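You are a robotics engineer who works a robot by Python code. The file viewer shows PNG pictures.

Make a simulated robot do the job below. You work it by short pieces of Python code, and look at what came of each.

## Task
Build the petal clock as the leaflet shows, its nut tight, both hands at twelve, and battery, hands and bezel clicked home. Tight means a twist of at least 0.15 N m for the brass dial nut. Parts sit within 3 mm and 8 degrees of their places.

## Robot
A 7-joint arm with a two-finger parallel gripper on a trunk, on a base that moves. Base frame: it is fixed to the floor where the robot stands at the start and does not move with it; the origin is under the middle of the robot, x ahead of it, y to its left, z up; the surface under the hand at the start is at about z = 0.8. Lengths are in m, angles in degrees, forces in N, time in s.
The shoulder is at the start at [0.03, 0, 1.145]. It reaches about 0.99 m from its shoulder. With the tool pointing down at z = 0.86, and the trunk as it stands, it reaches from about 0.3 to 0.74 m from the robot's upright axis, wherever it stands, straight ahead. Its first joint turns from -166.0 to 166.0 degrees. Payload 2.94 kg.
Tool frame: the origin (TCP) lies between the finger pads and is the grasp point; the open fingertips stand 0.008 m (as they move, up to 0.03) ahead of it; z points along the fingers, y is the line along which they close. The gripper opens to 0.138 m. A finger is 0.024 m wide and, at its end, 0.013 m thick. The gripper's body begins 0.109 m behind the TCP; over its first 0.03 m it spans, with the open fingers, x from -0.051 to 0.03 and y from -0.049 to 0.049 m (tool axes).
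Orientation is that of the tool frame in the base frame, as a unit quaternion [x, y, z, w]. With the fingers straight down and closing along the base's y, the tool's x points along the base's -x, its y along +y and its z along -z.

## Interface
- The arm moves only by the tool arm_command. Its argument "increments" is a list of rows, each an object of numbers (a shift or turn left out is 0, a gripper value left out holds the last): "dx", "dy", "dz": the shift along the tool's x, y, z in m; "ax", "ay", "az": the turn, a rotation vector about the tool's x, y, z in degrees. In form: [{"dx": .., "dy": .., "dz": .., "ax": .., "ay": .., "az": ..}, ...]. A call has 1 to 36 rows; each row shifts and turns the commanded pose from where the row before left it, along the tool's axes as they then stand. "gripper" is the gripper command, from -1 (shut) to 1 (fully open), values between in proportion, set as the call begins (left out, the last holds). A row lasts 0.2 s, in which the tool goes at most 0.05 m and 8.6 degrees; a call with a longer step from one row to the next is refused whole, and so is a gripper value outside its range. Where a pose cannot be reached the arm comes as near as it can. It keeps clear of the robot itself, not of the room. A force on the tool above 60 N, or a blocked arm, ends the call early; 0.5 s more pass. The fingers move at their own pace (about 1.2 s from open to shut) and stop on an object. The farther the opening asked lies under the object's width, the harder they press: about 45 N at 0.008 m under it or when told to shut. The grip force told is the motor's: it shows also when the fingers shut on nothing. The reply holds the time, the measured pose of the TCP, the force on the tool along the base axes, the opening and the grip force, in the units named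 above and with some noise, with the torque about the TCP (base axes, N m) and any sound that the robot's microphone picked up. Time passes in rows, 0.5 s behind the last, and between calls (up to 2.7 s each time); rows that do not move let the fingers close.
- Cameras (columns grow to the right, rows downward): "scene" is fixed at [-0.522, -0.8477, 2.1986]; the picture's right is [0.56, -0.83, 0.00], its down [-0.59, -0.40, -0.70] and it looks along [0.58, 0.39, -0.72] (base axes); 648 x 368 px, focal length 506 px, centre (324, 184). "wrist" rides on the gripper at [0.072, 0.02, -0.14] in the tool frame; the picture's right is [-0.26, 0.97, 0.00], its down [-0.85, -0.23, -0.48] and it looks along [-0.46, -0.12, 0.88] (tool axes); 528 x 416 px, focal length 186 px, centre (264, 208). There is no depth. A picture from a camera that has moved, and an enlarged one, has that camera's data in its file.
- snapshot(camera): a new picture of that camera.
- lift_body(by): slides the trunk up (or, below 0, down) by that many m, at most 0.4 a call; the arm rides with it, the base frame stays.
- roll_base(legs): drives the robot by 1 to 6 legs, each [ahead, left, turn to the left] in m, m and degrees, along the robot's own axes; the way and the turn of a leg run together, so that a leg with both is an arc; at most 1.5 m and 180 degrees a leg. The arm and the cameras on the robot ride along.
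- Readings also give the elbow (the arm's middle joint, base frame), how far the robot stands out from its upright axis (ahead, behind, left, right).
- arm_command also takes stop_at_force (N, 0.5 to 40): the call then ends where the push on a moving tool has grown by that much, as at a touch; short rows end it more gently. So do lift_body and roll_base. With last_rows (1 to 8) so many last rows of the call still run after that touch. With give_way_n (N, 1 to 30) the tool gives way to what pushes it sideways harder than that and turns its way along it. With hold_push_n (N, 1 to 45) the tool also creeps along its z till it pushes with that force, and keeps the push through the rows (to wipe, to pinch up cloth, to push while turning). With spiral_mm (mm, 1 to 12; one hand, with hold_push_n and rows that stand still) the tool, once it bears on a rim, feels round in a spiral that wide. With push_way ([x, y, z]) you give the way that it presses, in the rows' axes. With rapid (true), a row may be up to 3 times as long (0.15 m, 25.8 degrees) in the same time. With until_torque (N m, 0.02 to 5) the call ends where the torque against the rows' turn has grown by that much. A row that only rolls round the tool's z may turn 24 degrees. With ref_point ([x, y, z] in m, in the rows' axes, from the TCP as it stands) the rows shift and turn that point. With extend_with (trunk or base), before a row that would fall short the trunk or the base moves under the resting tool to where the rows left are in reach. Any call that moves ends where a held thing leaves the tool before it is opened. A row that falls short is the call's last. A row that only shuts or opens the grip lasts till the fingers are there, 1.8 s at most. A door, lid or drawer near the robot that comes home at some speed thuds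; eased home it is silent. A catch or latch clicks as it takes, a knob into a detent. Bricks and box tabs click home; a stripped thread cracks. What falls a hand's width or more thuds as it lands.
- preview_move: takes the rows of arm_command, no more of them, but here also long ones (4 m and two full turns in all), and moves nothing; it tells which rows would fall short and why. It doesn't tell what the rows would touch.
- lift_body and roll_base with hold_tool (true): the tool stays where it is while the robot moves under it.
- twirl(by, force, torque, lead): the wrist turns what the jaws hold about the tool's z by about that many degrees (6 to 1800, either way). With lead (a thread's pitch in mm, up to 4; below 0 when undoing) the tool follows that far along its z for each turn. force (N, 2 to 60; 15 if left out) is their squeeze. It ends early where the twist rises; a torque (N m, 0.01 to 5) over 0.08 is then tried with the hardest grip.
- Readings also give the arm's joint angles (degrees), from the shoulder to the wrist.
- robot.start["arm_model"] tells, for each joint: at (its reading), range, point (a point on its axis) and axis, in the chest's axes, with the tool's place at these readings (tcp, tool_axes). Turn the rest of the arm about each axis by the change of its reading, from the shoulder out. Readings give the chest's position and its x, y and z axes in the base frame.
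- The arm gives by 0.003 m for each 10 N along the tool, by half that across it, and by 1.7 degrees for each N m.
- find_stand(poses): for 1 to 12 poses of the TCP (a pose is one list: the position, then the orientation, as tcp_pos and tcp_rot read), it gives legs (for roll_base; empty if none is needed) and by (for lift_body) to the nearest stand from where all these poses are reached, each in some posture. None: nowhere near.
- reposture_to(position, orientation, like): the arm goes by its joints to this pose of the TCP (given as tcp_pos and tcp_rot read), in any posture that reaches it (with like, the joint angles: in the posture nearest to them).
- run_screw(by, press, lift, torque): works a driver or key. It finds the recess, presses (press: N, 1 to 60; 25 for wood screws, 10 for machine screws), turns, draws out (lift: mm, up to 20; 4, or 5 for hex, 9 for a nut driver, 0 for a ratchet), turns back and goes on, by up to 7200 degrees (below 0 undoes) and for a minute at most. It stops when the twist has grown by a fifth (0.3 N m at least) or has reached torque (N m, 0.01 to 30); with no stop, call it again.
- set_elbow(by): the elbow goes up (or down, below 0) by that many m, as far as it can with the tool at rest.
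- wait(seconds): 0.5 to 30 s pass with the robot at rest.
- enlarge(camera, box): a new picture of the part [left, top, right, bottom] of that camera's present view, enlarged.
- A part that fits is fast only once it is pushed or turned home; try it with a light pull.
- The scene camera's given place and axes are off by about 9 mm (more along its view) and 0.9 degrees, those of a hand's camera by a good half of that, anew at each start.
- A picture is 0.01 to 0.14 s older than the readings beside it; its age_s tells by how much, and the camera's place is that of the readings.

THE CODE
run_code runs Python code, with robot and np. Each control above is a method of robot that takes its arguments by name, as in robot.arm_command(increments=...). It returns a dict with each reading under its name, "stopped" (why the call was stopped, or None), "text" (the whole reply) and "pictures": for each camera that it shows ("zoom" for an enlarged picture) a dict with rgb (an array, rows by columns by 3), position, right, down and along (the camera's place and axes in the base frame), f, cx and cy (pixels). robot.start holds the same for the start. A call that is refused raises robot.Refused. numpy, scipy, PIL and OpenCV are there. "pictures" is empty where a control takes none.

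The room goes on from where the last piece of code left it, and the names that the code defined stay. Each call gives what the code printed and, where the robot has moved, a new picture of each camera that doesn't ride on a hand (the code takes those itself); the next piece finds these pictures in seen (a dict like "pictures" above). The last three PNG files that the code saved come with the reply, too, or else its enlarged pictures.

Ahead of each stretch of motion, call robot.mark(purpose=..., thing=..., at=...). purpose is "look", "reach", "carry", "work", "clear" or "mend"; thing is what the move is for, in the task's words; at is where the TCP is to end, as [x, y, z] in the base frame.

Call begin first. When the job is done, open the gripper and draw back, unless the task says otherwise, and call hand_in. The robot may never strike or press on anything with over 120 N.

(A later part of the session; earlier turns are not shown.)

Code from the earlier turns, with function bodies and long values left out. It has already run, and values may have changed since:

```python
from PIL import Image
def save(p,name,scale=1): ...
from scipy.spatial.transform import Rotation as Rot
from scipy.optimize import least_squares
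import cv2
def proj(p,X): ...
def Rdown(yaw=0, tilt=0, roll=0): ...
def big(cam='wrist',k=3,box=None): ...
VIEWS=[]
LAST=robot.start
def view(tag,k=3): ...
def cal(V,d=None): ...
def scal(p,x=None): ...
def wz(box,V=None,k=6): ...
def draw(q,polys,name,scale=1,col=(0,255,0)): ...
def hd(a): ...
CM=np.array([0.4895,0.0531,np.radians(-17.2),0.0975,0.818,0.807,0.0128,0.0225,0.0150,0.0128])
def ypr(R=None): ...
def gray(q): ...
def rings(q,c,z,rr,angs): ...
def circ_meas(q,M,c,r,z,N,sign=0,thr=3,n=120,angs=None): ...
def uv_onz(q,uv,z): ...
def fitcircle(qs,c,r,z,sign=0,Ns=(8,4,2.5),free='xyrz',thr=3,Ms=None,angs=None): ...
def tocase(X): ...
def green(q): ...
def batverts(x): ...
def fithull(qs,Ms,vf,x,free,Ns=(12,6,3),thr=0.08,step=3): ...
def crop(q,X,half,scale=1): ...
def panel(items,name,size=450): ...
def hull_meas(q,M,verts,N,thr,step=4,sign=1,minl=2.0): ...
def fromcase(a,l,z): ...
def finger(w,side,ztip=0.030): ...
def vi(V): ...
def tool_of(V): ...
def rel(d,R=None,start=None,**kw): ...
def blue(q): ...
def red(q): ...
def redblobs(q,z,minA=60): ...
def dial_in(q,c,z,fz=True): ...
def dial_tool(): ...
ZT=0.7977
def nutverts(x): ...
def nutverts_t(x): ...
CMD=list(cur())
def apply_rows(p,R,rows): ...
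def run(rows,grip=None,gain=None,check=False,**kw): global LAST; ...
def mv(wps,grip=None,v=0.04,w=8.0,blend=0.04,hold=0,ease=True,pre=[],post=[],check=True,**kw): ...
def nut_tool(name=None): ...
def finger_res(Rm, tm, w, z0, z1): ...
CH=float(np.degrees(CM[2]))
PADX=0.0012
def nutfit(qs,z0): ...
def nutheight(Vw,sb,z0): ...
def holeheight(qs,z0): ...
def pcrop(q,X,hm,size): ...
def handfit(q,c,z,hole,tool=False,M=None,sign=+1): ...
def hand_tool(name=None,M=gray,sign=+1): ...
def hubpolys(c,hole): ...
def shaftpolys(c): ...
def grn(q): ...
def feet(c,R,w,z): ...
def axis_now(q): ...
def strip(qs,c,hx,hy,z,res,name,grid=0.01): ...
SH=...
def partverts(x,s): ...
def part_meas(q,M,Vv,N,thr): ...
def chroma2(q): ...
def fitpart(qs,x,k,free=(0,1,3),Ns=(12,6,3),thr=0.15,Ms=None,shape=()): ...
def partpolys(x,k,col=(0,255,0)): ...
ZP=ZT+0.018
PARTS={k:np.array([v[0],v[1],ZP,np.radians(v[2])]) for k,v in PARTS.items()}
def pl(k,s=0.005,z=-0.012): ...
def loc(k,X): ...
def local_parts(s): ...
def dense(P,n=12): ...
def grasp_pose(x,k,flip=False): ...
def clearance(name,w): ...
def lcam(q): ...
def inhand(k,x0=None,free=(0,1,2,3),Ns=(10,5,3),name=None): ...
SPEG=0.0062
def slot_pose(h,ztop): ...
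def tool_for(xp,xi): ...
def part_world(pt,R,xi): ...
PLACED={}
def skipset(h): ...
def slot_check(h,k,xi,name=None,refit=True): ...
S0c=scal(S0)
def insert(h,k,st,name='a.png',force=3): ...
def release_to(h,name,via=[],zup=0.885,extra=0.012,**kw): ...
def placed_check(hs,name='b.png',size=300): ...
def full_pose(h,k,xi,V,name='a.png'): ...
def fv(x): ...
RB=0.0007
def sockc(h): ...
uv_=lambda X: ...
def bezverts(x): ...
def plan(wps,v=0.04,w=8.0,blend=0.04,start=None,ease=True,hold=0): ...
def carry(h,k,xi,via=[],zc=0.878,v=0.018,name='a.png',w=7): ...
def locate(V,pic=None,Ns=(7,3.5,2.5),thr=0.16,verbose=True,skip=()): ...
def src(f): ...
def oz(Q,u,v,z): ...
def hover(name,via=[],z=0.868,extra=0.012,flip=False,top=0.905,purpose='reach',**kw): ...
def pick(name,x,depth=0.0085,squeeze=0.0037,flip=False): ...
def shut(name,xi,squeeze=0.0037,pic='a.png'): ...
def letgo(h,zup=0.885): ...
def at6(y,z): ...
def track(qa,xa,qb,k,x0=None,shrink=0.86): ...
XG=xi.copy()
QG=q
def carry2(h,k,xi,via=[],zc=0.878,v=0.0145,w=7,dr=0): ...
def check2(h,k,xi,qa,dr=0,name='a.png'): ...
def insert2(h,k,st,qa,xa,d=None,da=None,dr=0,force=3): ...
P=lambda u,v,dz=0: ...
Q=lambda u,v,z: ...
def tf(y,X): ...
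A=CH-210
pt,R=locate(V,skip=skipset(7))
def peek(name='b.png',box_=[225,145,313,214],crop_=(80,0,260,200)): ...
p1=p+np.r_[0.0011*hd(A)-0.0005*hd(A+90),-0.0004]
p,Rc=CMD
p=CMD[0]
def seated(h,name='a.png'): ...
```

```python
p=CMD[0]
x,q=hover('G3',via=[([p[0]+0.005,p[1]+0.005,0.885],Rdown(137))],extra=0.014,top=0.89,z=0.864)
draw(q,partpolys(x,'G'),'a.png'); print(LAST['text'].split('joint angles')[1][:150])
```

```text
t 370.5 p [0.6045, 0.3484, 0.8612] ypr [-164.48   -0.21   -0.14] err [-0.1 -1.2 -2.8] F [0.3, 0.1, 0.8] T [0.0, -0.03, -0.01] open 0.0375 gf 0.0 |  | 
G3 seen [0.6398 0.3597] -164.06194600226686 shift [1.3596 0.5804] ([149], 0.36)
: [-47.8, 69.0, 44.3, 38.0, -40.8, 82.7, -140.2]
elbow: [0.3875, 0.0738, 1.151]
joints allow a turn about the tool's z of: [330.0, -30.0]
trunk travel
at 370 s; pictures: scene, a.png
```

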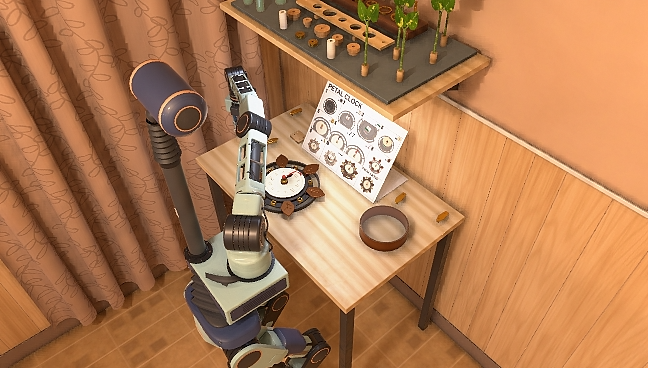

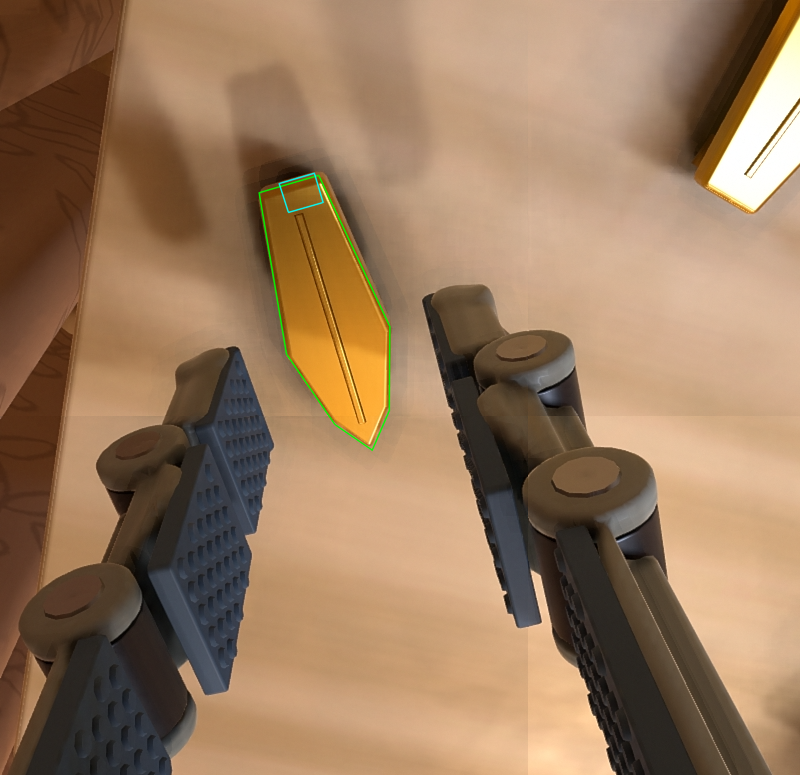

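```python
PARTS['G3']=x.copy()
xi,q=pick('G3',x,depth=0.007)
print('kinematic z',ZP-LAST['tcp_pos'][2])
xs=track(QG,XG,q,'G',xi+np.r_[0.0005,0.0003,0,0,0,0],shrink=0.97)
draw(q,partpolys(xi,'G'),'a.png',1.0)
```

```text
t 371.9 p [0.6067, 0.3506, 0.8389] ypr [-163.9    -0.21   -0.15] err [ 0.7  0.5 -1.8] F [1.2, 0.4, 0.7] T [-0.03, 0.02, 0.03] open 0.0375 gf 0.0 |  | 
in hand mm [-33.73  -0.79 -25.69] deg [-0.03  0.    0.  ] ([156], 0.47)
plate top above tips 6.3
kinematic z -0.0232
track mm [-34.08  -0.62 -24.7 ] deg [0.13 0.   0.  ] ncc 0.905
track mm [-34.08  -0.62 -24.7 ] deg [0.13 0.   0.  ] ncc 0.905
at 372 s; pictures: scene, a.png
```

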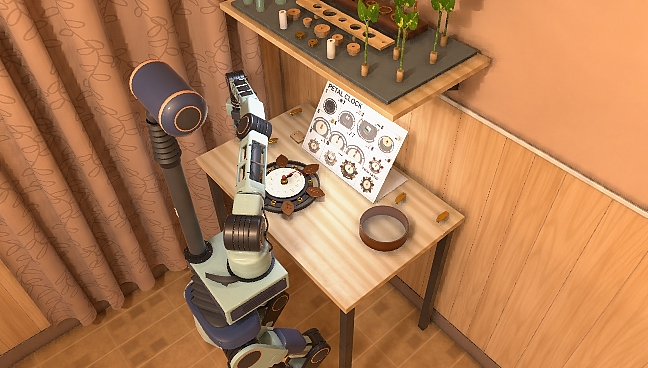

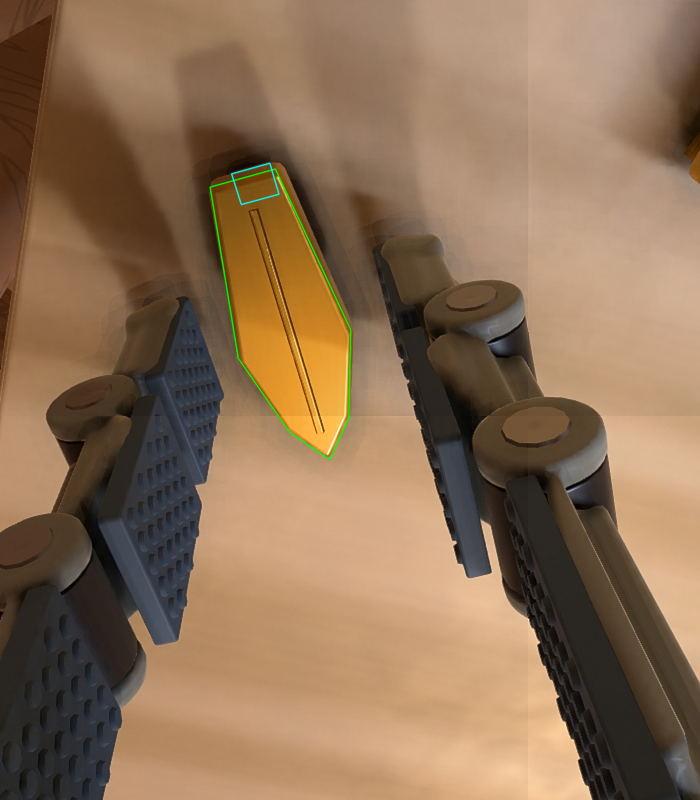

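```python
xi,q=shut('G3',xi,squeeze=0.0038)
xs=track(QG,XG,q,'G',xi+np.r_[0.0003,0.0002,0.0005,0,0,0],shrink=0.97)
Image.fromarray(np.hstack([np.asarray(QG['rgb'])[130:500,170:440],np.asarray(q['rgb'])[130:500,170:440]])).resize((1620,1110),Image.LANCZOS).save('b.png')
```

```text
t 373.0 p [0.6066, 0.3506, 0.8389] ypr [-163.9    -0.21   -0.15] err [ 0.4  0.4 -1.3] F [0.9, 0.1, 0.5] T [0.03, 0.01, -0.04] open 0.0242 gf 17.5 |  | mean force: [0.21, 0.21, 0.12]
in hand mm [-34.04  -0.49 -25.49] deg [0.34 0.   0.  ] ([155], 0.62)
track mm [-34.17  -0.45 -24.91] deg [0.61 0.   0.  ] ncc 0.903
track mm [-33.83  -0.63 -26.22] deg [ 0.76 -2.59 -1.01] ncc 0.904
at 373 s; pictures: scene, a.png, b.png
```

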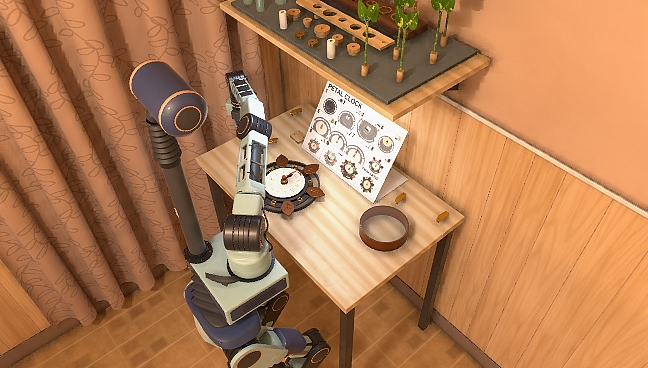

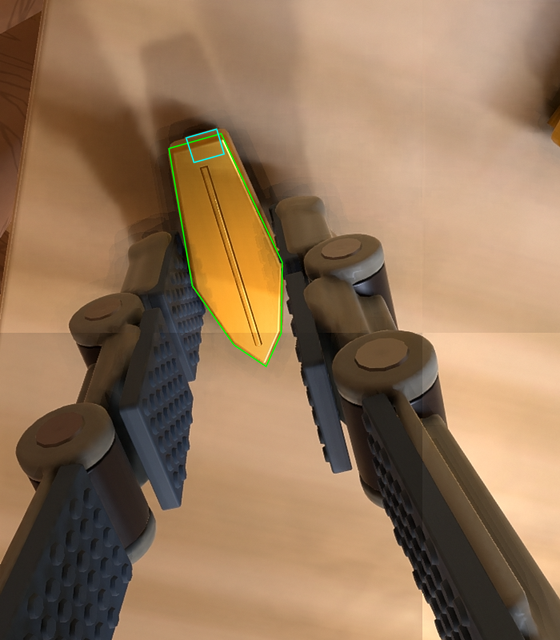

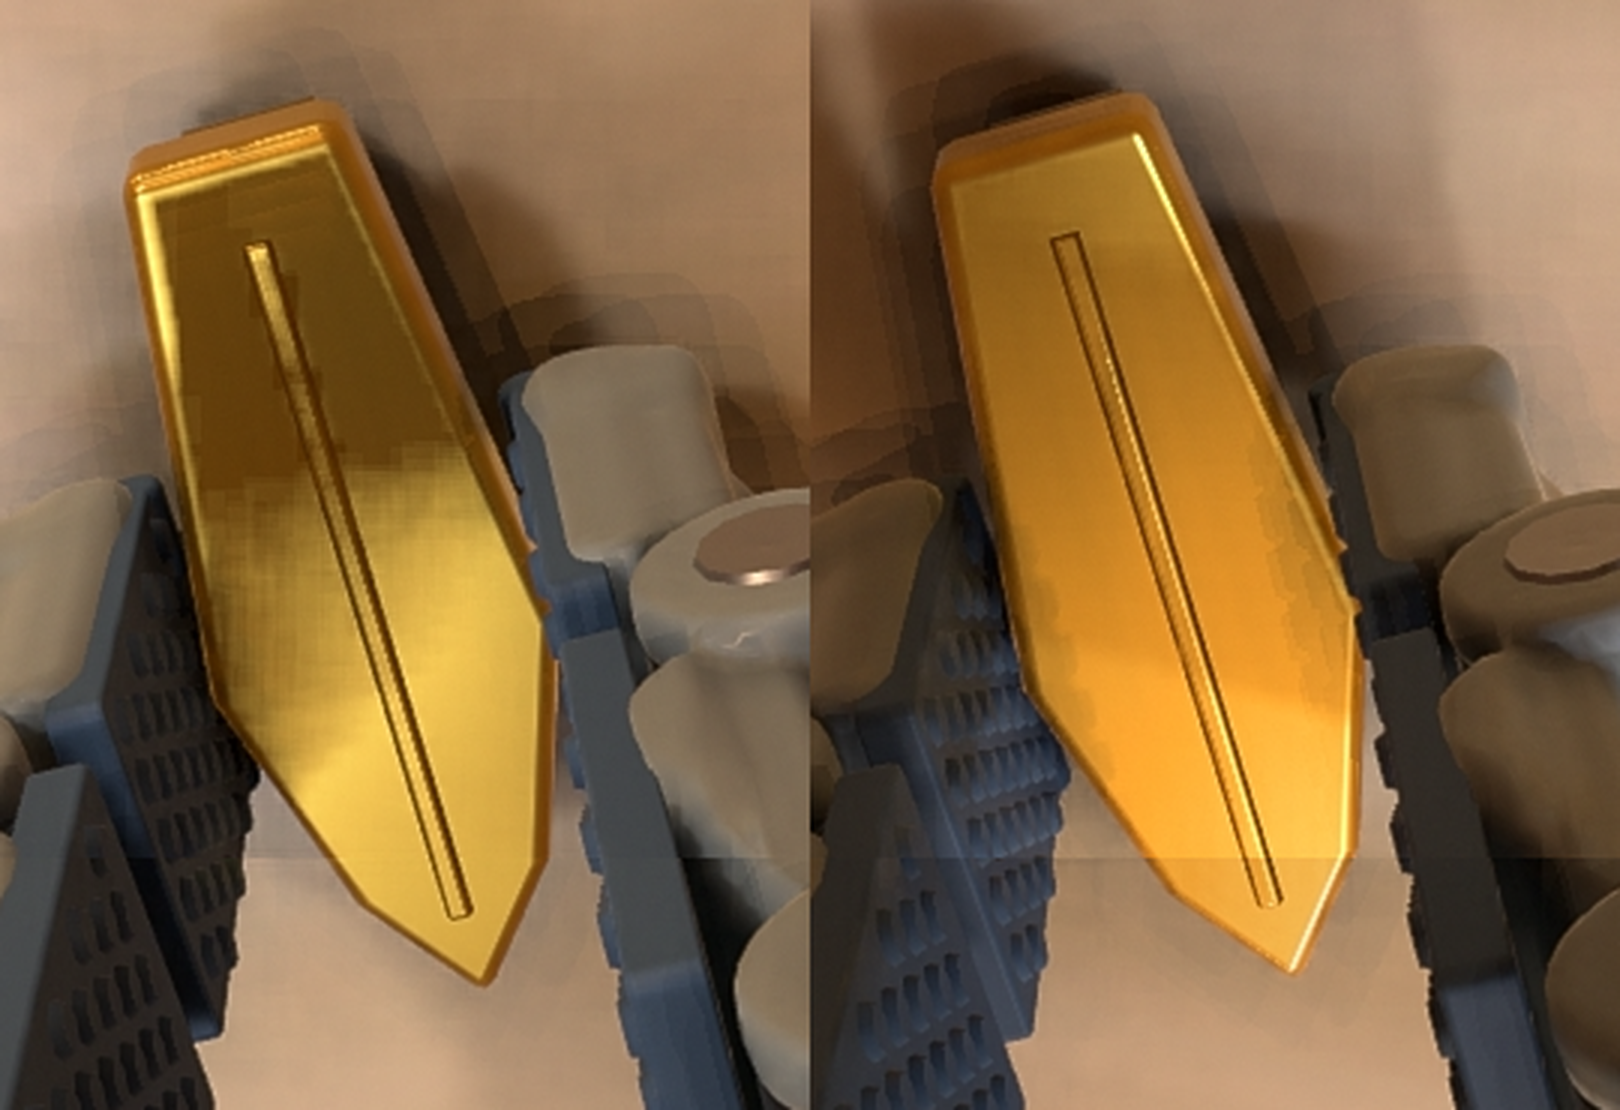

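```python
xi=np.array([-0.03405,-0.0004,-0.0252,np.radians(0.5),0,0]); Qa=q; Xa=xi.copy()
def carry2(h,k,xi,via=[],zc=0.878,v=0.0145,w=7,dr=0,top=0.0185):
    xp=slot_pose(h,CM[4]+top); xp[:2]+=dr*hd(CH-30*h)
    tp,R=tool_for(xp,xi); robot.mark(purpose='carry',thing='brown leaf' if k=='L' else 'gold petal',at=[tp[0],tp[1],0.85])
    rows=plan(via+[([tp[0],tp[1],zc],R),(tp,R)],v,w,0.025,start=tuple(CMD),hold=1,ease='soft'); print(len(rows),'rows')
    for part in ([rows] if len(rows)<=36 else [rows[:len(rows)//2],rows[len(rows)//2:]]):
        r=run(part,check=True)
        if r['stopped']: raise RuntimeError(r['stopped'])
p=CMD[0]
tp,R=tool_for(slot_pose(5,CM[4]+0.0185),xi)
rows=plan([([p[0],p[1],0.878],None),([tp[0],tp[1],0.878],R),(tp,R)],0.016,7,0.025,start=tuple(CMD),hold=1,ease='soft'); print(len(rows)); print(robot.preview_move(increments=rows[:36])['text'])
Image.new('RGB',(8,8)).save('a.png')
```

```text
33
every row is in reach
at 373 s; pictures: scene, a.png
```

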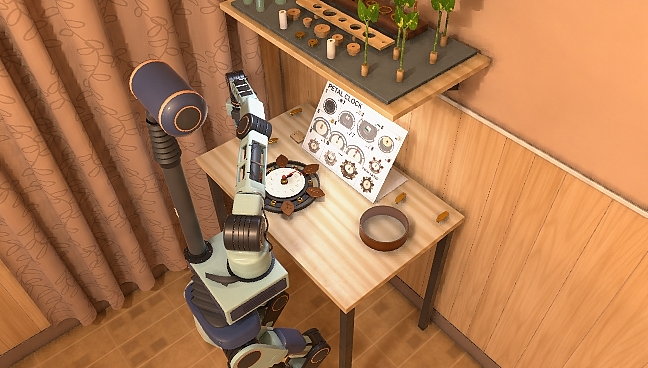

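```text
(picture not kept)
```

```python
carry2(5,'G',xi,via=[([p[0],p[1],0.881],None),([0.41,0.15,0.88],Rdown(194))],v=0.0152)
st=check2(5,'G',Xa,Qa); print(LAST['text'].split('joint angles')[1][:60])
qz=peek()
```

```text
35 rows
t 375.0 p [0.5843, 0.3284, 0.881] ypr [-164.26    0.14   -0.21] err [0. 0. 0.] F [-0.1, -0.8, 0.4] T [0.0, 0.0, 0.0] open 0.0195 gf 0.1 | stopped in row 8: the held thing left the tool; the commande | 
Traceback (most recent call last):
  File "code155", line 2, in <module>
    carry2(5,'G',xi,via=[([p[0],p[1],0.881],None),([0.41,0.15,0.88],Rdown(194))],v=0.0152)
    ~~~~~~^^^^^^^^^^^^^^^^^^^^^^^^^^^^^^^^^^^^^^^^^^^^^^^^^^^^^^^^^^^^^^^^^^^^^^^^^^^^^^^^
  File "code154", line 9, in carry2
    if r['stopped']: raise RuntimeError(r['stopped'])
                     ^^^^^^^^^^^^^^^^^^^^^^^^^^^^^^^^
RuntimeError: stopped in row 8: the held thing left the tool; the commanded pose is now the measured one
at 375 s; pictures: scene
```

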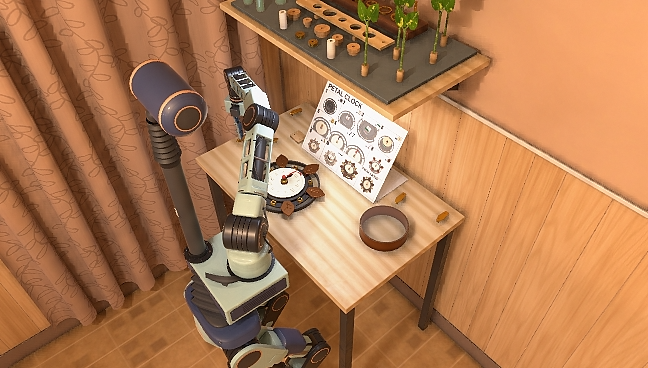

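```python
print(LAST['text'])
V=view('drop4',2); save(V,'a.png')
q=wz([195,100,355,275],k=5); save(q,'b.png')
u=proj(S0c,[0.6,0.34,0.81]); S2=scal(big('scene',6,[u[0]-22,u[1]-20,u[0]+22,u[1]+20])); save(S2,'c.png',3)
```

```text
t: 375.0
tcp_pos: [0.5843, 0.3284, 0.881]
tcp_rot: [0.991, 0.137, 0.001, -0.002]
ft_force: [-0.1, -0.8, 0.4]
torque: [0.0, 0.0, 0.0]
opening: 0.0195
gripper_force: 0.1
joint angles: [-42.4, 61.3, 44.8, 53.1, -39.2, 77.7, -136.1]
elbow: [0.3892, 0.0357, 1.1983]
joints allow a turn about the tool's z of: [330.0, -40.0]
trunk travel left (down, up): [-0.267, 0.187]
robot x, y, heading: [0.0742, -0.1124, -18.1]
stands out: [0.444, 0.283, 0.63, 0.283]
chest position: [0.0727, -0.109, 1.048]
chest axes: [[0.951, -0.3093, 0.0001], [0.3093, 0.951, 0.0005], [-0.0003, -0.0004, 1.0]]
stopped in row 8: the held thing left the tool; the commanded pose is now the measured one
at 375 s; pictures: a.png, b.png, c.png
```

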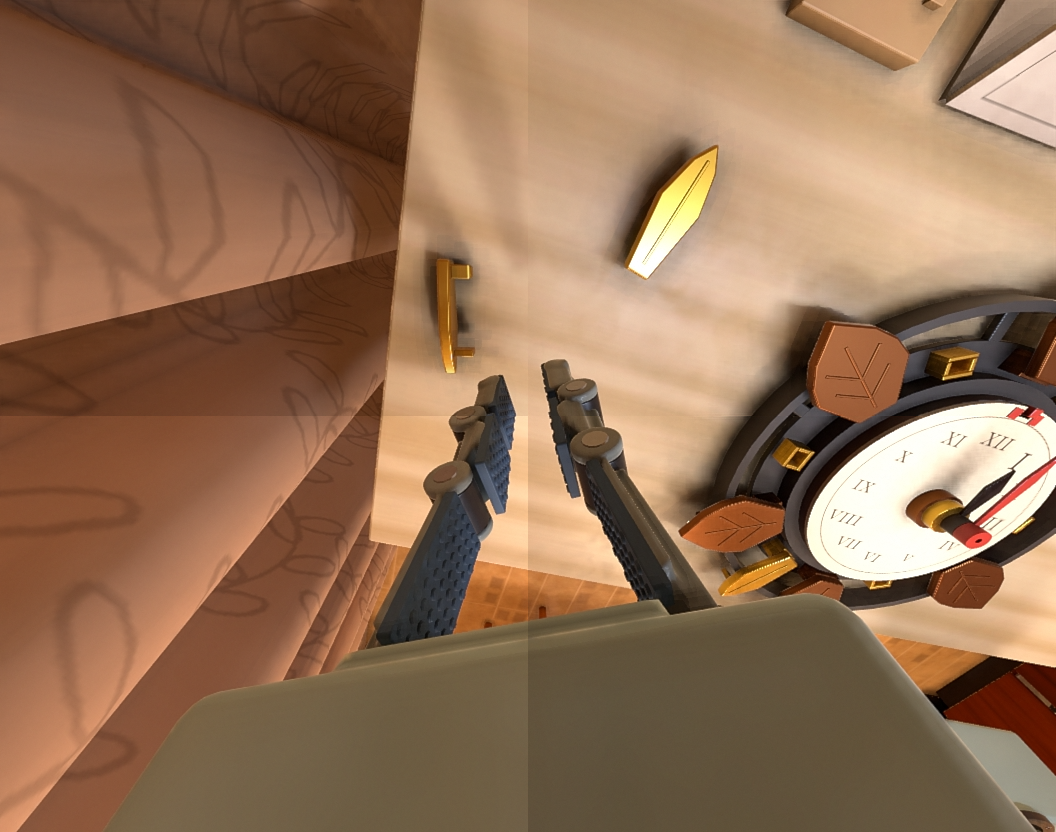

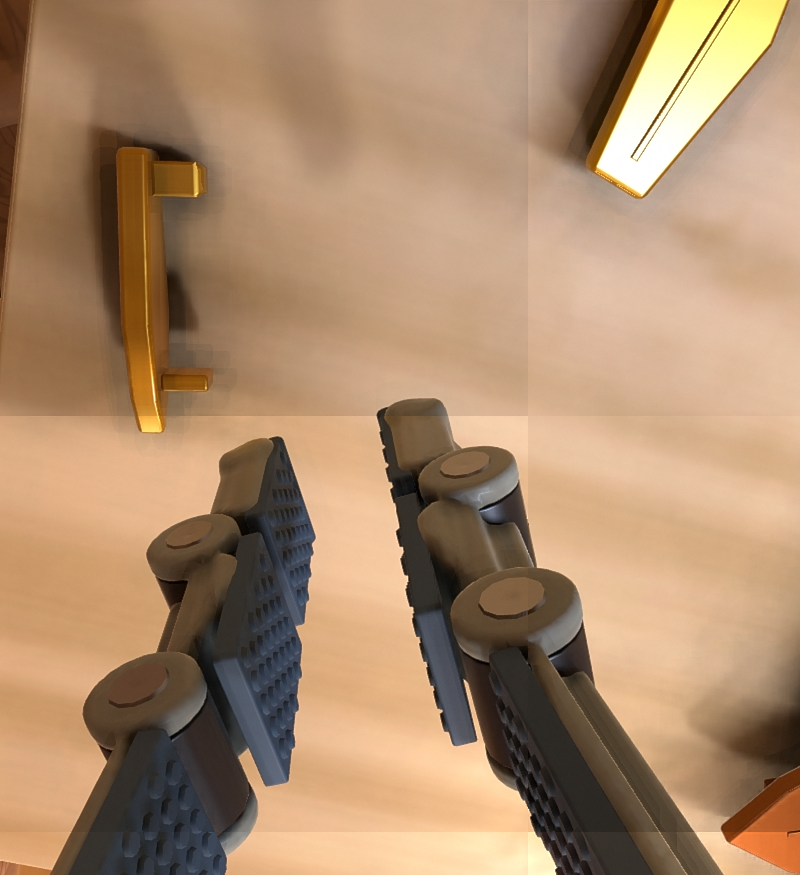

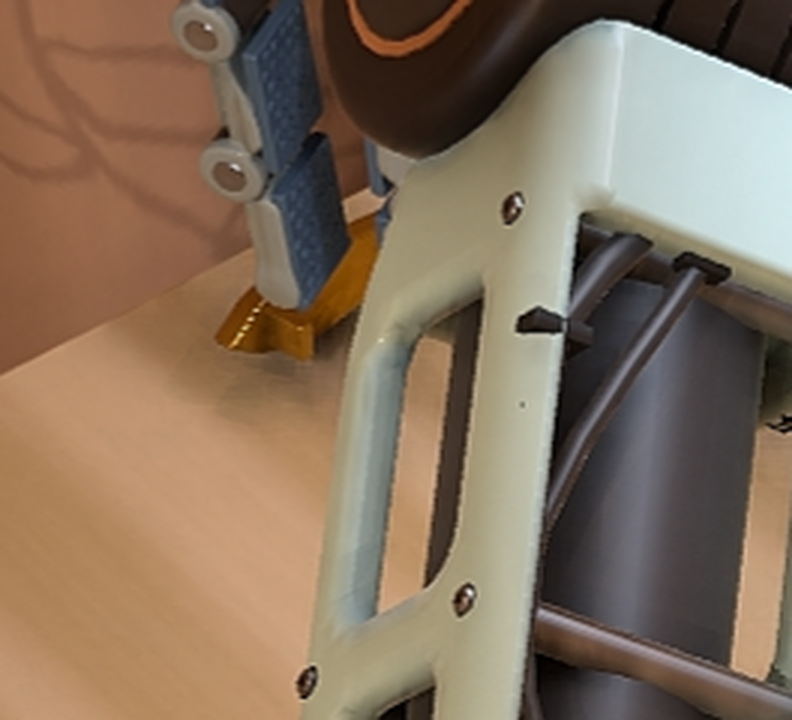

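```python
qq=wz([205,120,255,195],k=6); Image.fromarray(np.asarray(qq['rgb'])).resize((900,1350),Image.BICUBIC).save('b.png')
b=oz(q,133,150,ZT+0.013); t=oz(q,151,430,ZT+0.016); print(b,t,np.linalg.norm(t-b),np.degrees(np.arctan2(*(t-b)[1::-1])))
print('table edge',oz(q,30,50,ZT),oz(q,5,330,ZT))
```

```text
[0.6418 0.3736 0.8107] [0.5795 0.3753 0.8137] 0.062399641118193655 178.427505666956
table edge [0.6602 0.3962 0.7977] [0.5993 0.4121 0.7977]
at 375 s; pictures: b.png
```

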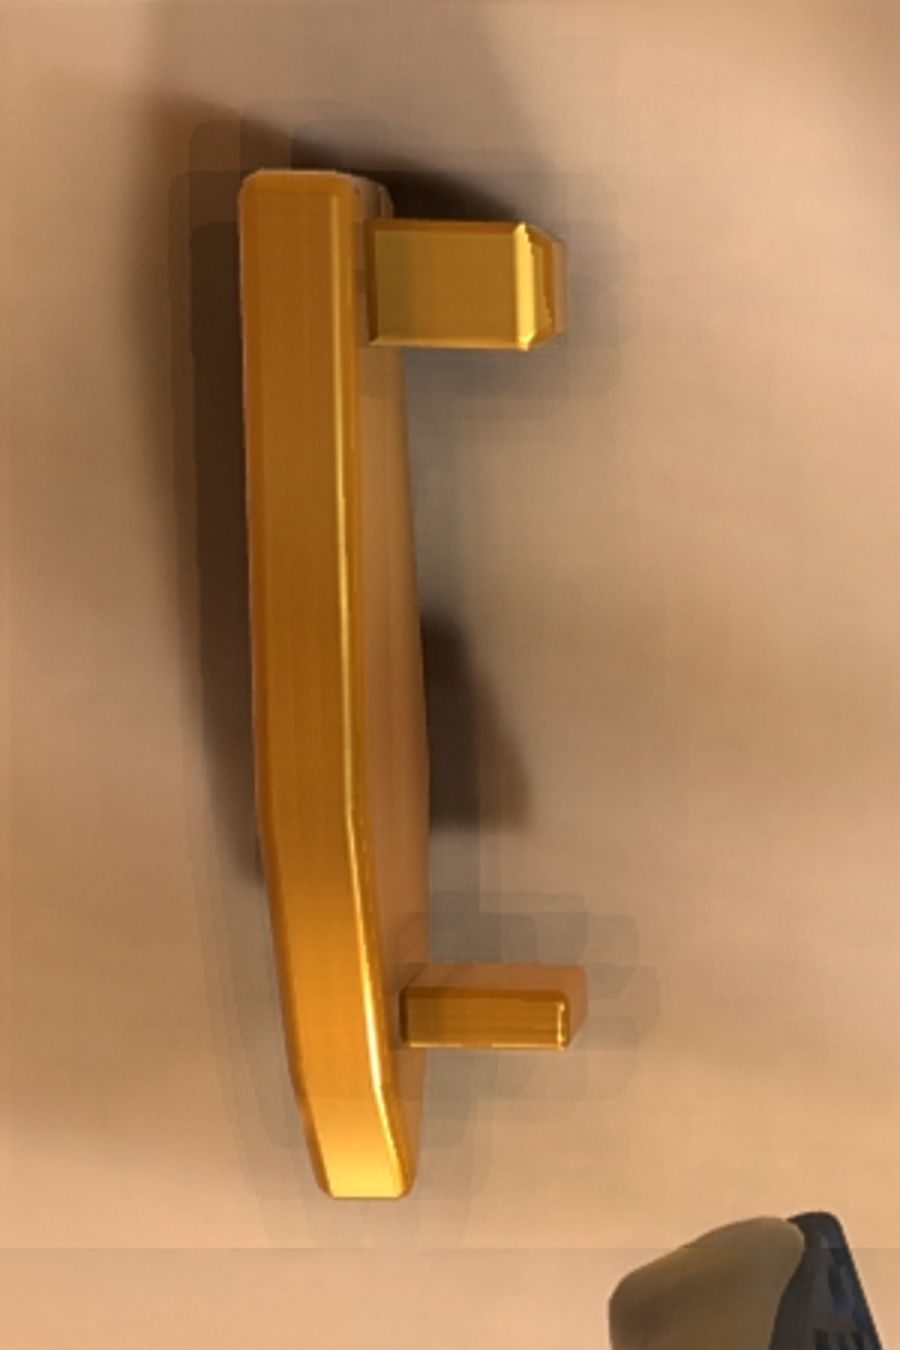

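```python
MP=np.array([(0,.0065,0),(0,.0065,-.006),(.0353,.012,0),(.0353,.012,-.006),(.053,.0067,0),(.053,.0067,-.006),(.0628,0,0),(.0628,0,-.006),(.0028,.0045,-.006),(.0096,.0045,-.006),(.0028,.0045,-.016),(.0096,.0045,-.016)])
U=np.array([(243,172),(358,175),(259,822),(366,822),(297,1100),(393,1097),(322,1197),(410,1195),(368,220),(372,347),(527,222),(528,349)])/3
def pose(y): return Rot.from_euler('ZYX',y[3:6])
low=np.array([(0,-.0065,-.003),(.0353,-.012,-.003)])
def f(y): return np.r_[(proj(qq,pose(y).apply(MP)+y[:3])-U).ravel(),((pose(y).apply(low)+y[:3])[:,2].min()-ZT)/0.0005]
s=least_squares(f,[0.642,0.375,0.804,np.radians(178.4),np.radians(-8.9),np.radians(90)],x_scale=[.001]*3+[.02]*3); y=s.x; Y3=y
print(y[:3],np.degrees(y[3:]),np.round(s.fun,1))
Cc=pose(y).apply([.0353,.012,-.003])+y[:3]; print('high vertex',Cc,'height',Cc[2]-ZT, (pose(y).apply(low)+y[:3])[:,2]-ZT)
for u,v in ((402,987),(403,1048),(570,987),(570,1048),(583,967),(565,245),(565,325)):
    for yy in (0.004,-0.004):
        d=qq['right']*(u/3-qq['cx'])/qq['f']+qq['down']*(v/3-qq['cy'])/qq['f']+qq['along']; o_=pose(y).inv().apply(qq['position']-y[:3]); d=pose(y).inv().apply(d); print((u,v),np.round((o_+d*(yy-o_[1])/d[1])*1000,1),end=' ')
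    print()
```

```text
[0.6422 0.3757 0.8097] [178.2707  -5.7388  88.1601] [ 0.7  0.2 -2.3  0.4  2.  -2.9  0.1 -2.  -0.  -6.7 -0.2 -5.   0.2  0.5  1.3  1.8 -3.1  2.7 -2.5  1.9  1.6  4.1  2.4  3.1  7.1]
high vertex [0.6082 0.3734 0.8251] height 0.02740571797756075 [0.0055 0.0035]
(402, 987) [47.5  4.  -6.5] (402, 987) [49.4 -4.  -5.2] 
(403, 1048) [51.5  4.  -6.3] (403, 1048) [53.5 -4.  -5.1] 
(570, 987) [ 47.3   4.  -17.1] (570, 987) [ 49.1  -4.  -16.3] 
(570, 1048) [ 51.2   4.  -17. ] (570, 1048) [ 53.3  -4.  -16.2] 
(583, 967) [ 46.    4.  -17.9] (583, 967) [ 47.8  -4.  -17.2] 
(565, 245) [  3.3   4.  -17.9] (565, 245) [  3.6  -4.  -17.1] 
(565, 325) [  7.7   4.  -17.7] (565, 325) [  8.1  -4.  -17. ]
at 375 s; pictures: none, as the robot has not moved
```

```python
Cc=np.array([0.6075,0.3742,0.8217]); a3=178.3; n3=hd(a3+90); R3=Rdown(a3)
c3=Cc[:2]-0.0075*n3-R3.apply([PADX,0,0])[:2]
robot.mark(purpose='mend',thing='gold petal lying on its side',at=[*c3,0.854])
r=mv([([*c3,0.876],R3),([*c3,0.864],R3)],grip=0.002,v=0.02,blend=0.015,hold=1)
V=view('side',k=1); qq=wz([225,140,313,244],k=6)
pt,R=tool_of(V)
Yc=Y3.copy(); Yc[:3]+=Cc-(pose(Y3).apply([.0353,.012,-.003])+Y3[:3])
draw(qq,[pose(Yc).apply(local_parts(SH['G'])[:9])+Yc[:3]]+feet(pt+R.apply([PADX,0,0]),R,0.002,0.8217),'a.png',1.7)
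print(LAST['text'].split('joint angles')[1][:60])
```

```text
Traceback (most recent call last):
  File "code159", line 5, in <module>
    r=mv([([*c3,0.876],R3),([*c3,0.864],R3)],grip=0.002,v=0.02,blend=0.015,hold=1)
  File "code63", line 27, in mv
    return run(list(pre)+plan(wps,v,w,blend,start=st,hold=hold,ease=ease)+list(post),grip,check=check,**kw)
  File "code63", line 11, in run
    if 'every row is in reach' not in t: raise RuntimeError(t)
                                         ^^^^^^^^^^^^^^^^^^^^^
RuntimeError: would fall short: row 4 (row 4: the arm is stretched; short by 0.005 m and 1.0 degrees; the last pose is in reach with the trunk moved by 0.05 m; with extend_with the robot looks for a place from which the rows are in reach)
at 375 s; pictures: scene
```

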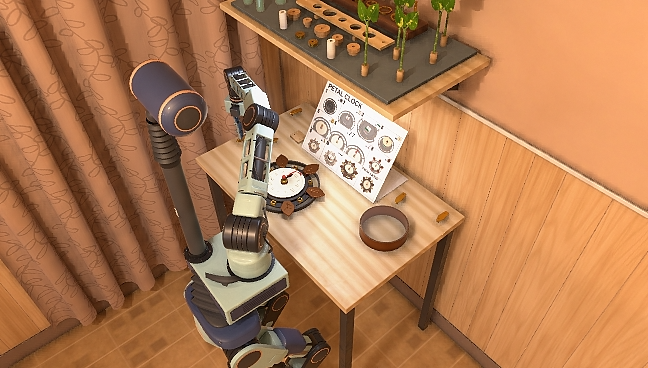

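```python
q0=wz([290,60,380,150],VIEWS[-1],k=6)
o=fitpart([q0],PARTS['G2'],'G',Ns=(14,7,3)); print(o[0],np.degrees(o[0][3]),PARTS['G2'],o[2:])
PARTS['G2']=o[0]
x,q=hover('G2',flip=True,extra=0.014,top=0.876,z=0.864)
draw(q,partpolys(x,'G'),'a.png'); print(LAST['text'].split('joint angles')[1][:60])
```

```text
[ 0.6349  0.272   0.8157 -0.4838] -27.7196454746079 [ 0.6351  0.2707  0.8157 -0.4903] ([170], 0.66)
t 377.0 p [0.6629, 0.2574, 0.8635] ypr [152.12   0.33  -0.08] err [-1.1  0.7 -0.5] F [-0.1, 0.6, -0.2] T [0.02, 0.0, 0.01] open 0.0371 gf 0.0 |  | 
G2 seen [0.6353 0.2721] -27.653116291340453 shift [0.3863 0.0975] ([142], 0.66)
: [-38.5, 63.9, 36.6, 45.7, -33.5, 77.9, -105.7]
elbow: [0.4
at 377 s; pictures: scene, a.png
```

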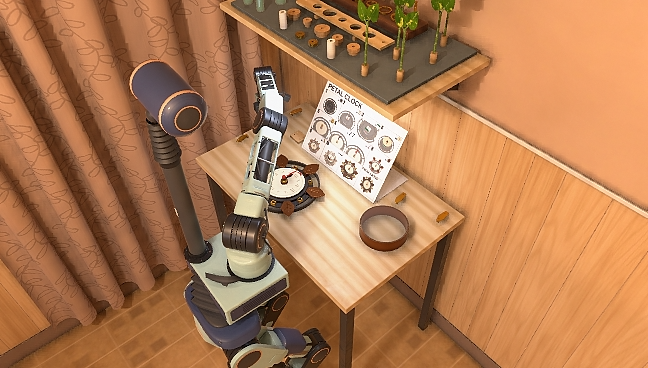

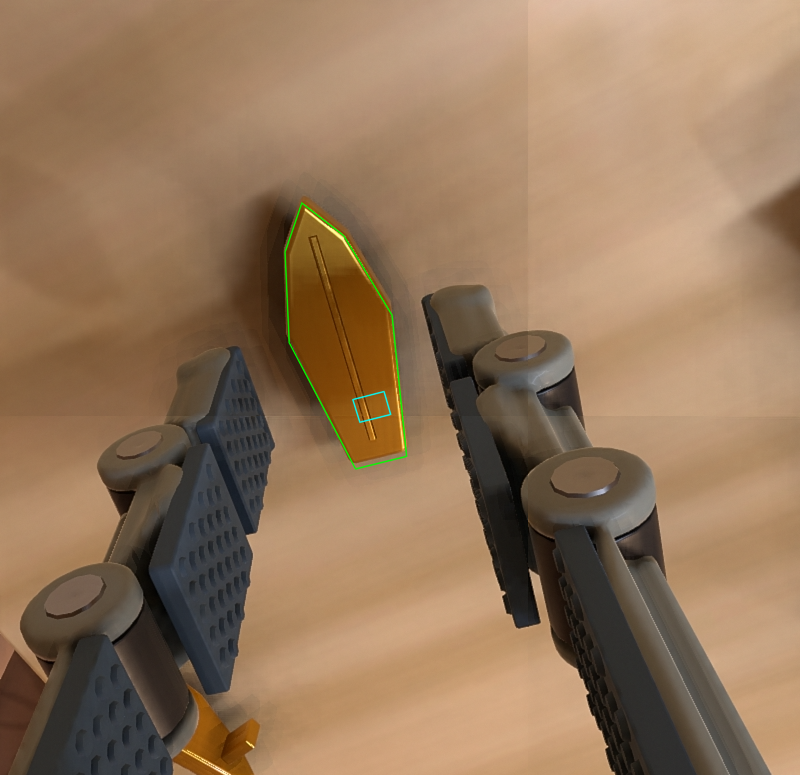

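```python
PARTS['G2']=x.copy()
xi,q=pick('G2',x,depth=0.0075,flip=True)
print('kinematic z',ZP-LAST['tcp_pos'][2])
Image.fromarray(np.asarray(q['rgb'])[130:530,170:440]).resize((810,1200),Image.LANCZOS).save('b.png')
```

```text
t 378.2 p [0.6656, 0.2566, 0.8394] ypr [152.12   0.33  -0.08] err [ 1.2 -0.2 -0.8] F [0.3, 0.3, 0.1] T [0.0, -0.02, -0.01] open 0.0371 gf 0.0 |  | 
in hand mm [ 33.83  -0.11 -27.67] deg [179.3   0.    0. ] ([157], 0.68)
plate top above tips 4.3
kinematic z -0.023700000000000054
at 378 s; pictures: scene, b.png
```

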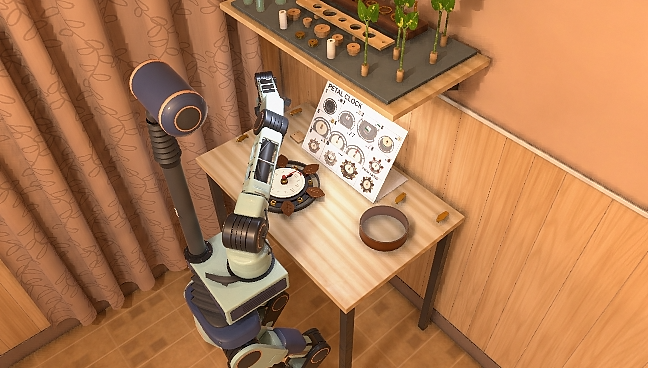

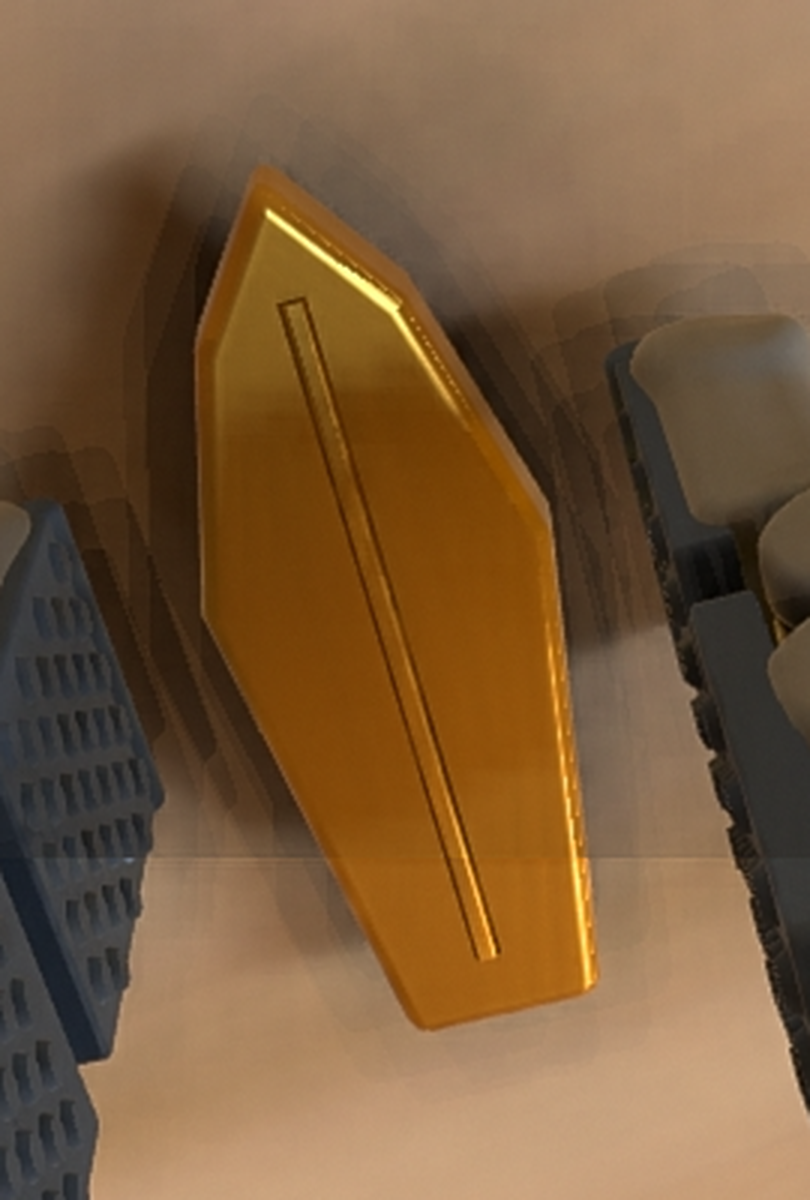

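```python
def rib(q,u0,u1,zs=(-0.021,-0.023,-0.025)):
    for z in zs:
        a=oz(q,170+u0[0]/3,130+u0[1]/3,z+0.0003); b=oz(q,170+u1[0]/3,130+u1[1]/3,z+0.0003); print(z,'base end',np.round(a[:2]*1000,2),'len',round(np.linalg.norm(a-b)*1000,2),'yaw',round(np.degrees(np.arctan2(*(b-a)[1::-1])),2))
rib(QG,(257,243),(461,916)); rib(Qa,(1064-810,235),(1270-810,905)); rib(q,(487,958),(292,300))
r=run([dict(dz=0.0)],grip=0.015); PARTS.pop('G2')
xi,q=inhand('G',xi)
Image.fromarray(np.asarray(q['rgb'])[130:530,170:440]).resize((810,1200),Image.LANCZOS).save('b.png')
```

```text
-0.021 base end [-28.65   0.33] len 49.39 yaw -0.29
-0.023 base end [-28.04   0.09] len 49.99 yaw -0.29
-0.025 base end [-27.43  -0.16] len 50.6 yaw -0.29
-0.021 base end [-29.18   0.3 ] len 49.04 yaw -0.07
-0.023 base end [-28.57   0.06] len 49.64 yaw -0.07
-0.025 base end [-27.97  -0.19] len 50.24 yaw -0.07
-0.021 base end [24.52  0.95] len 49.17 yaw 179.53
-0.023 base end [25.79  0.71] len 49.78 yaw 179.53
-0.025 base end [27.05  0.47] len 50.38 yaw 179.53
t 379.4 p [0.6656, 0.2567, 0.8393] ypr [152.12   0.31  -0.19] err [ 0.9 -0.1 -0.7] F [0.0, 0.1, -0.2] T [-0.01, 0.02, 0.0] open 0.024 gf 43.7 |  | mean force: [0.31, 0.1, 0.18]
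in hand mm [ 33.74  -0.71 -27.46] deg [179.84   0.     0.  ] ([156], 0.67)
at 379 s; pictures: scene, b.png
```

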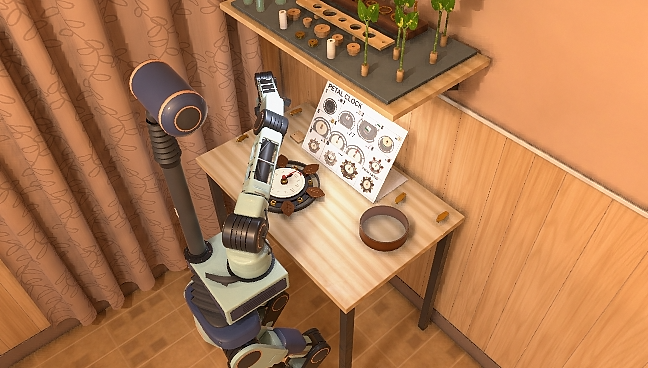

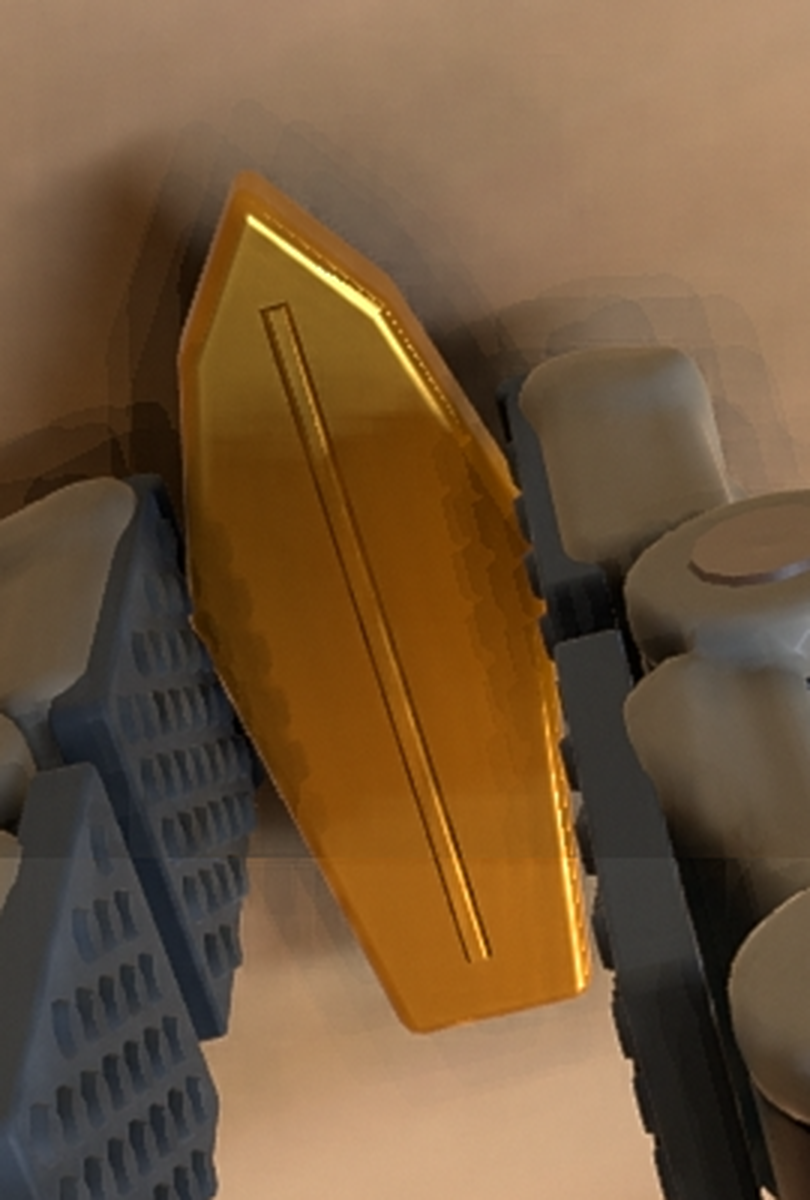

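```python
def ribpose(q,u0,u1,z):
    a=oz(q,170+u0[0]/3,130+u0[1]/3,z+0.0003); b=oz(q,170+u1[0]/3,130+u1[1]/3,z+0.0003); an=np.arctan2(*(b-a)[1::-1])
    x=np.r_[a[:2]-SPEG*hd(np.degrees(an)),z,an,0,0]; print('rib',np.round(a[:2]*1000,2),'len',round(np.linalg.norm(a-b)*1000,2),'yaw',round(np.degrees(an),2)); return x
def track(qa,xa,qb,k,x0=None,shrink=0.86,frs=([0,1,3],[0,1,2,3,4,5])):
    def hp(q):
        g=np.log(np.asarray(q['rgb']).astype(np.float32).sum(2)+30); gx=cv2.Sobel(g,cv2.CV_32F,1,0); gy=cv2.Sobel(g,cv2.CV_32F,0,1); return cv2.GaussianBlur(np.sqrt(np.hypot(gx,gy)),(0,0),1.5)
    A,B=hp(qa),hp(qb); P=local_parts(SH[k])[:9,:2]; c=P.mean(0); poly=((P-c)*shrink+c).astype(np.float32)
    g=np.array([(a,b,0) for a in np.arange(0,0.075,0.0002) for b in np.arange(-0.026,0.026,0.0002) if cv2.pointPolygonTest(poly*1000,(a*1000,b*1000),False)>0])
    from scipy.ndimage import map_coordinates as mc
    def S(I,q,x):
        X=(Rot.from_euler('z',x[3])*Rot.from_rotvec([x[4],x[5],0])).apply(g)+x[:3]; uv=proj(q,X)-0.5; v=mc(I,[uv[:,1],uv[:,0]],order=1); return (v-v.mean())/v.std()
    a=S(A,qa,xa); x=np.array(xa if x0 is None else x0,float); out=[]
    for fr in frs:
        def f(y):
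            w=x.copy(); w[fr]=y; return S(B,qb,w)-a
        s=least_squares(f,x[fr],x_scale=np.array([1e-3,1e-3,1e-3,0.02,0.02,0.02])[fr]); x[fr]=s.x; out.append(x.copy())
        print('track mm',np.round(x[:3]*1000,2),'deg',np.round(np.degrees(x[3:]),2),'ncc',round(1-np.mean(s.fun**2)/2,3))
    return out
def check3(h,xi,qa,name='b.png'):
    V=view('slot%d'%h); pt,R=locate(V,skip=skipset(h)); Vv=view('ih',k=1); qb=lcam(wz([205,130,345,290],k=5)); VIEWS.pop()
    xs=track(qa,xi,qb,'G',shrink=0.97)
    for xn in (xs[0],xi):
        base,a,peg,Rp=part_world(pt,R,xn); A=CH-30*h; d=sockc(h)[:2]-RB*hd(A)-peg[:2]; da=(A-a+180)%360-180
        print('peg: to go radial %.2f lateral %.2f mm, turn %.2f deg, peg bottom above socket %.1f mm'%(d@hd(A)*1000,d@hd(A+90)*1000,da,(peg[2]-0.001-CM[4])*1000))
    Image.fromarray(np.hstack([np.asarray(qa['rgb'])[130:530,170:440],np.asarray(qb['rgb'])[130:530,170:440]])).resize((1620,1200),Image.LANCZOS).save(name)
    return xi,d,da,peg,pt,R,qb
Xa=ribpose(q,(480,960),(275,307),-0.0231); Qa=q
p=CMD[0]
carry2(5,'G',Xa,via=[([p[0]-0.003,p[1],0.849],None),([0.565,0.255,0.851],Rdown(120)),([0.495,0.235,0.875],Rdown(92)),([0.40,0.135,0.875],Rdown(48))],zc=0.875,v=0.0145,dr=-RB,top=0.0215)
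st=check3(5,Xa,Qa)
```

```text
rib [25.88  0.19] len 49.68 yaw -179.75
35 rows
t 386.6 p [0.3694, 0.0256, 0.8623] ypr [12.17  0.48 -0.18] err [ 1.2 -1.3 -0.1] F [-0.5, 0.4, -0.7] T [-0.04, 0.0, 0.02] open 0.024 gf 44.8 |  | 
locate 29 37 [0.2937 0.8228] adj [-0.0379 -0.0116  0.0138] [ 0.0736  0.4141 -0.2815] tool [0.3695 0.026  0.862 ] [12.1867  0.4769 -0.2188]
track mm [ 32.22   0.35 -23.1 ] deg [-179.61    0.      0.  ] ncc 0.838
track mm [ 34.25  -0.09 -26.6 ] deg [-179.55   -1.14    1.14] ncc 0.858
peg: to go radial 0.84 lateral -1.13 mm, turn -0.32 deg, peg bottom above socket 2.9 mm
peg: to go radial 0.70 lateral -1.25 mm, turn -0.17 deg, peg bottom above socket 2.9 mm
at 387 s; pictures: scene, b.png
```

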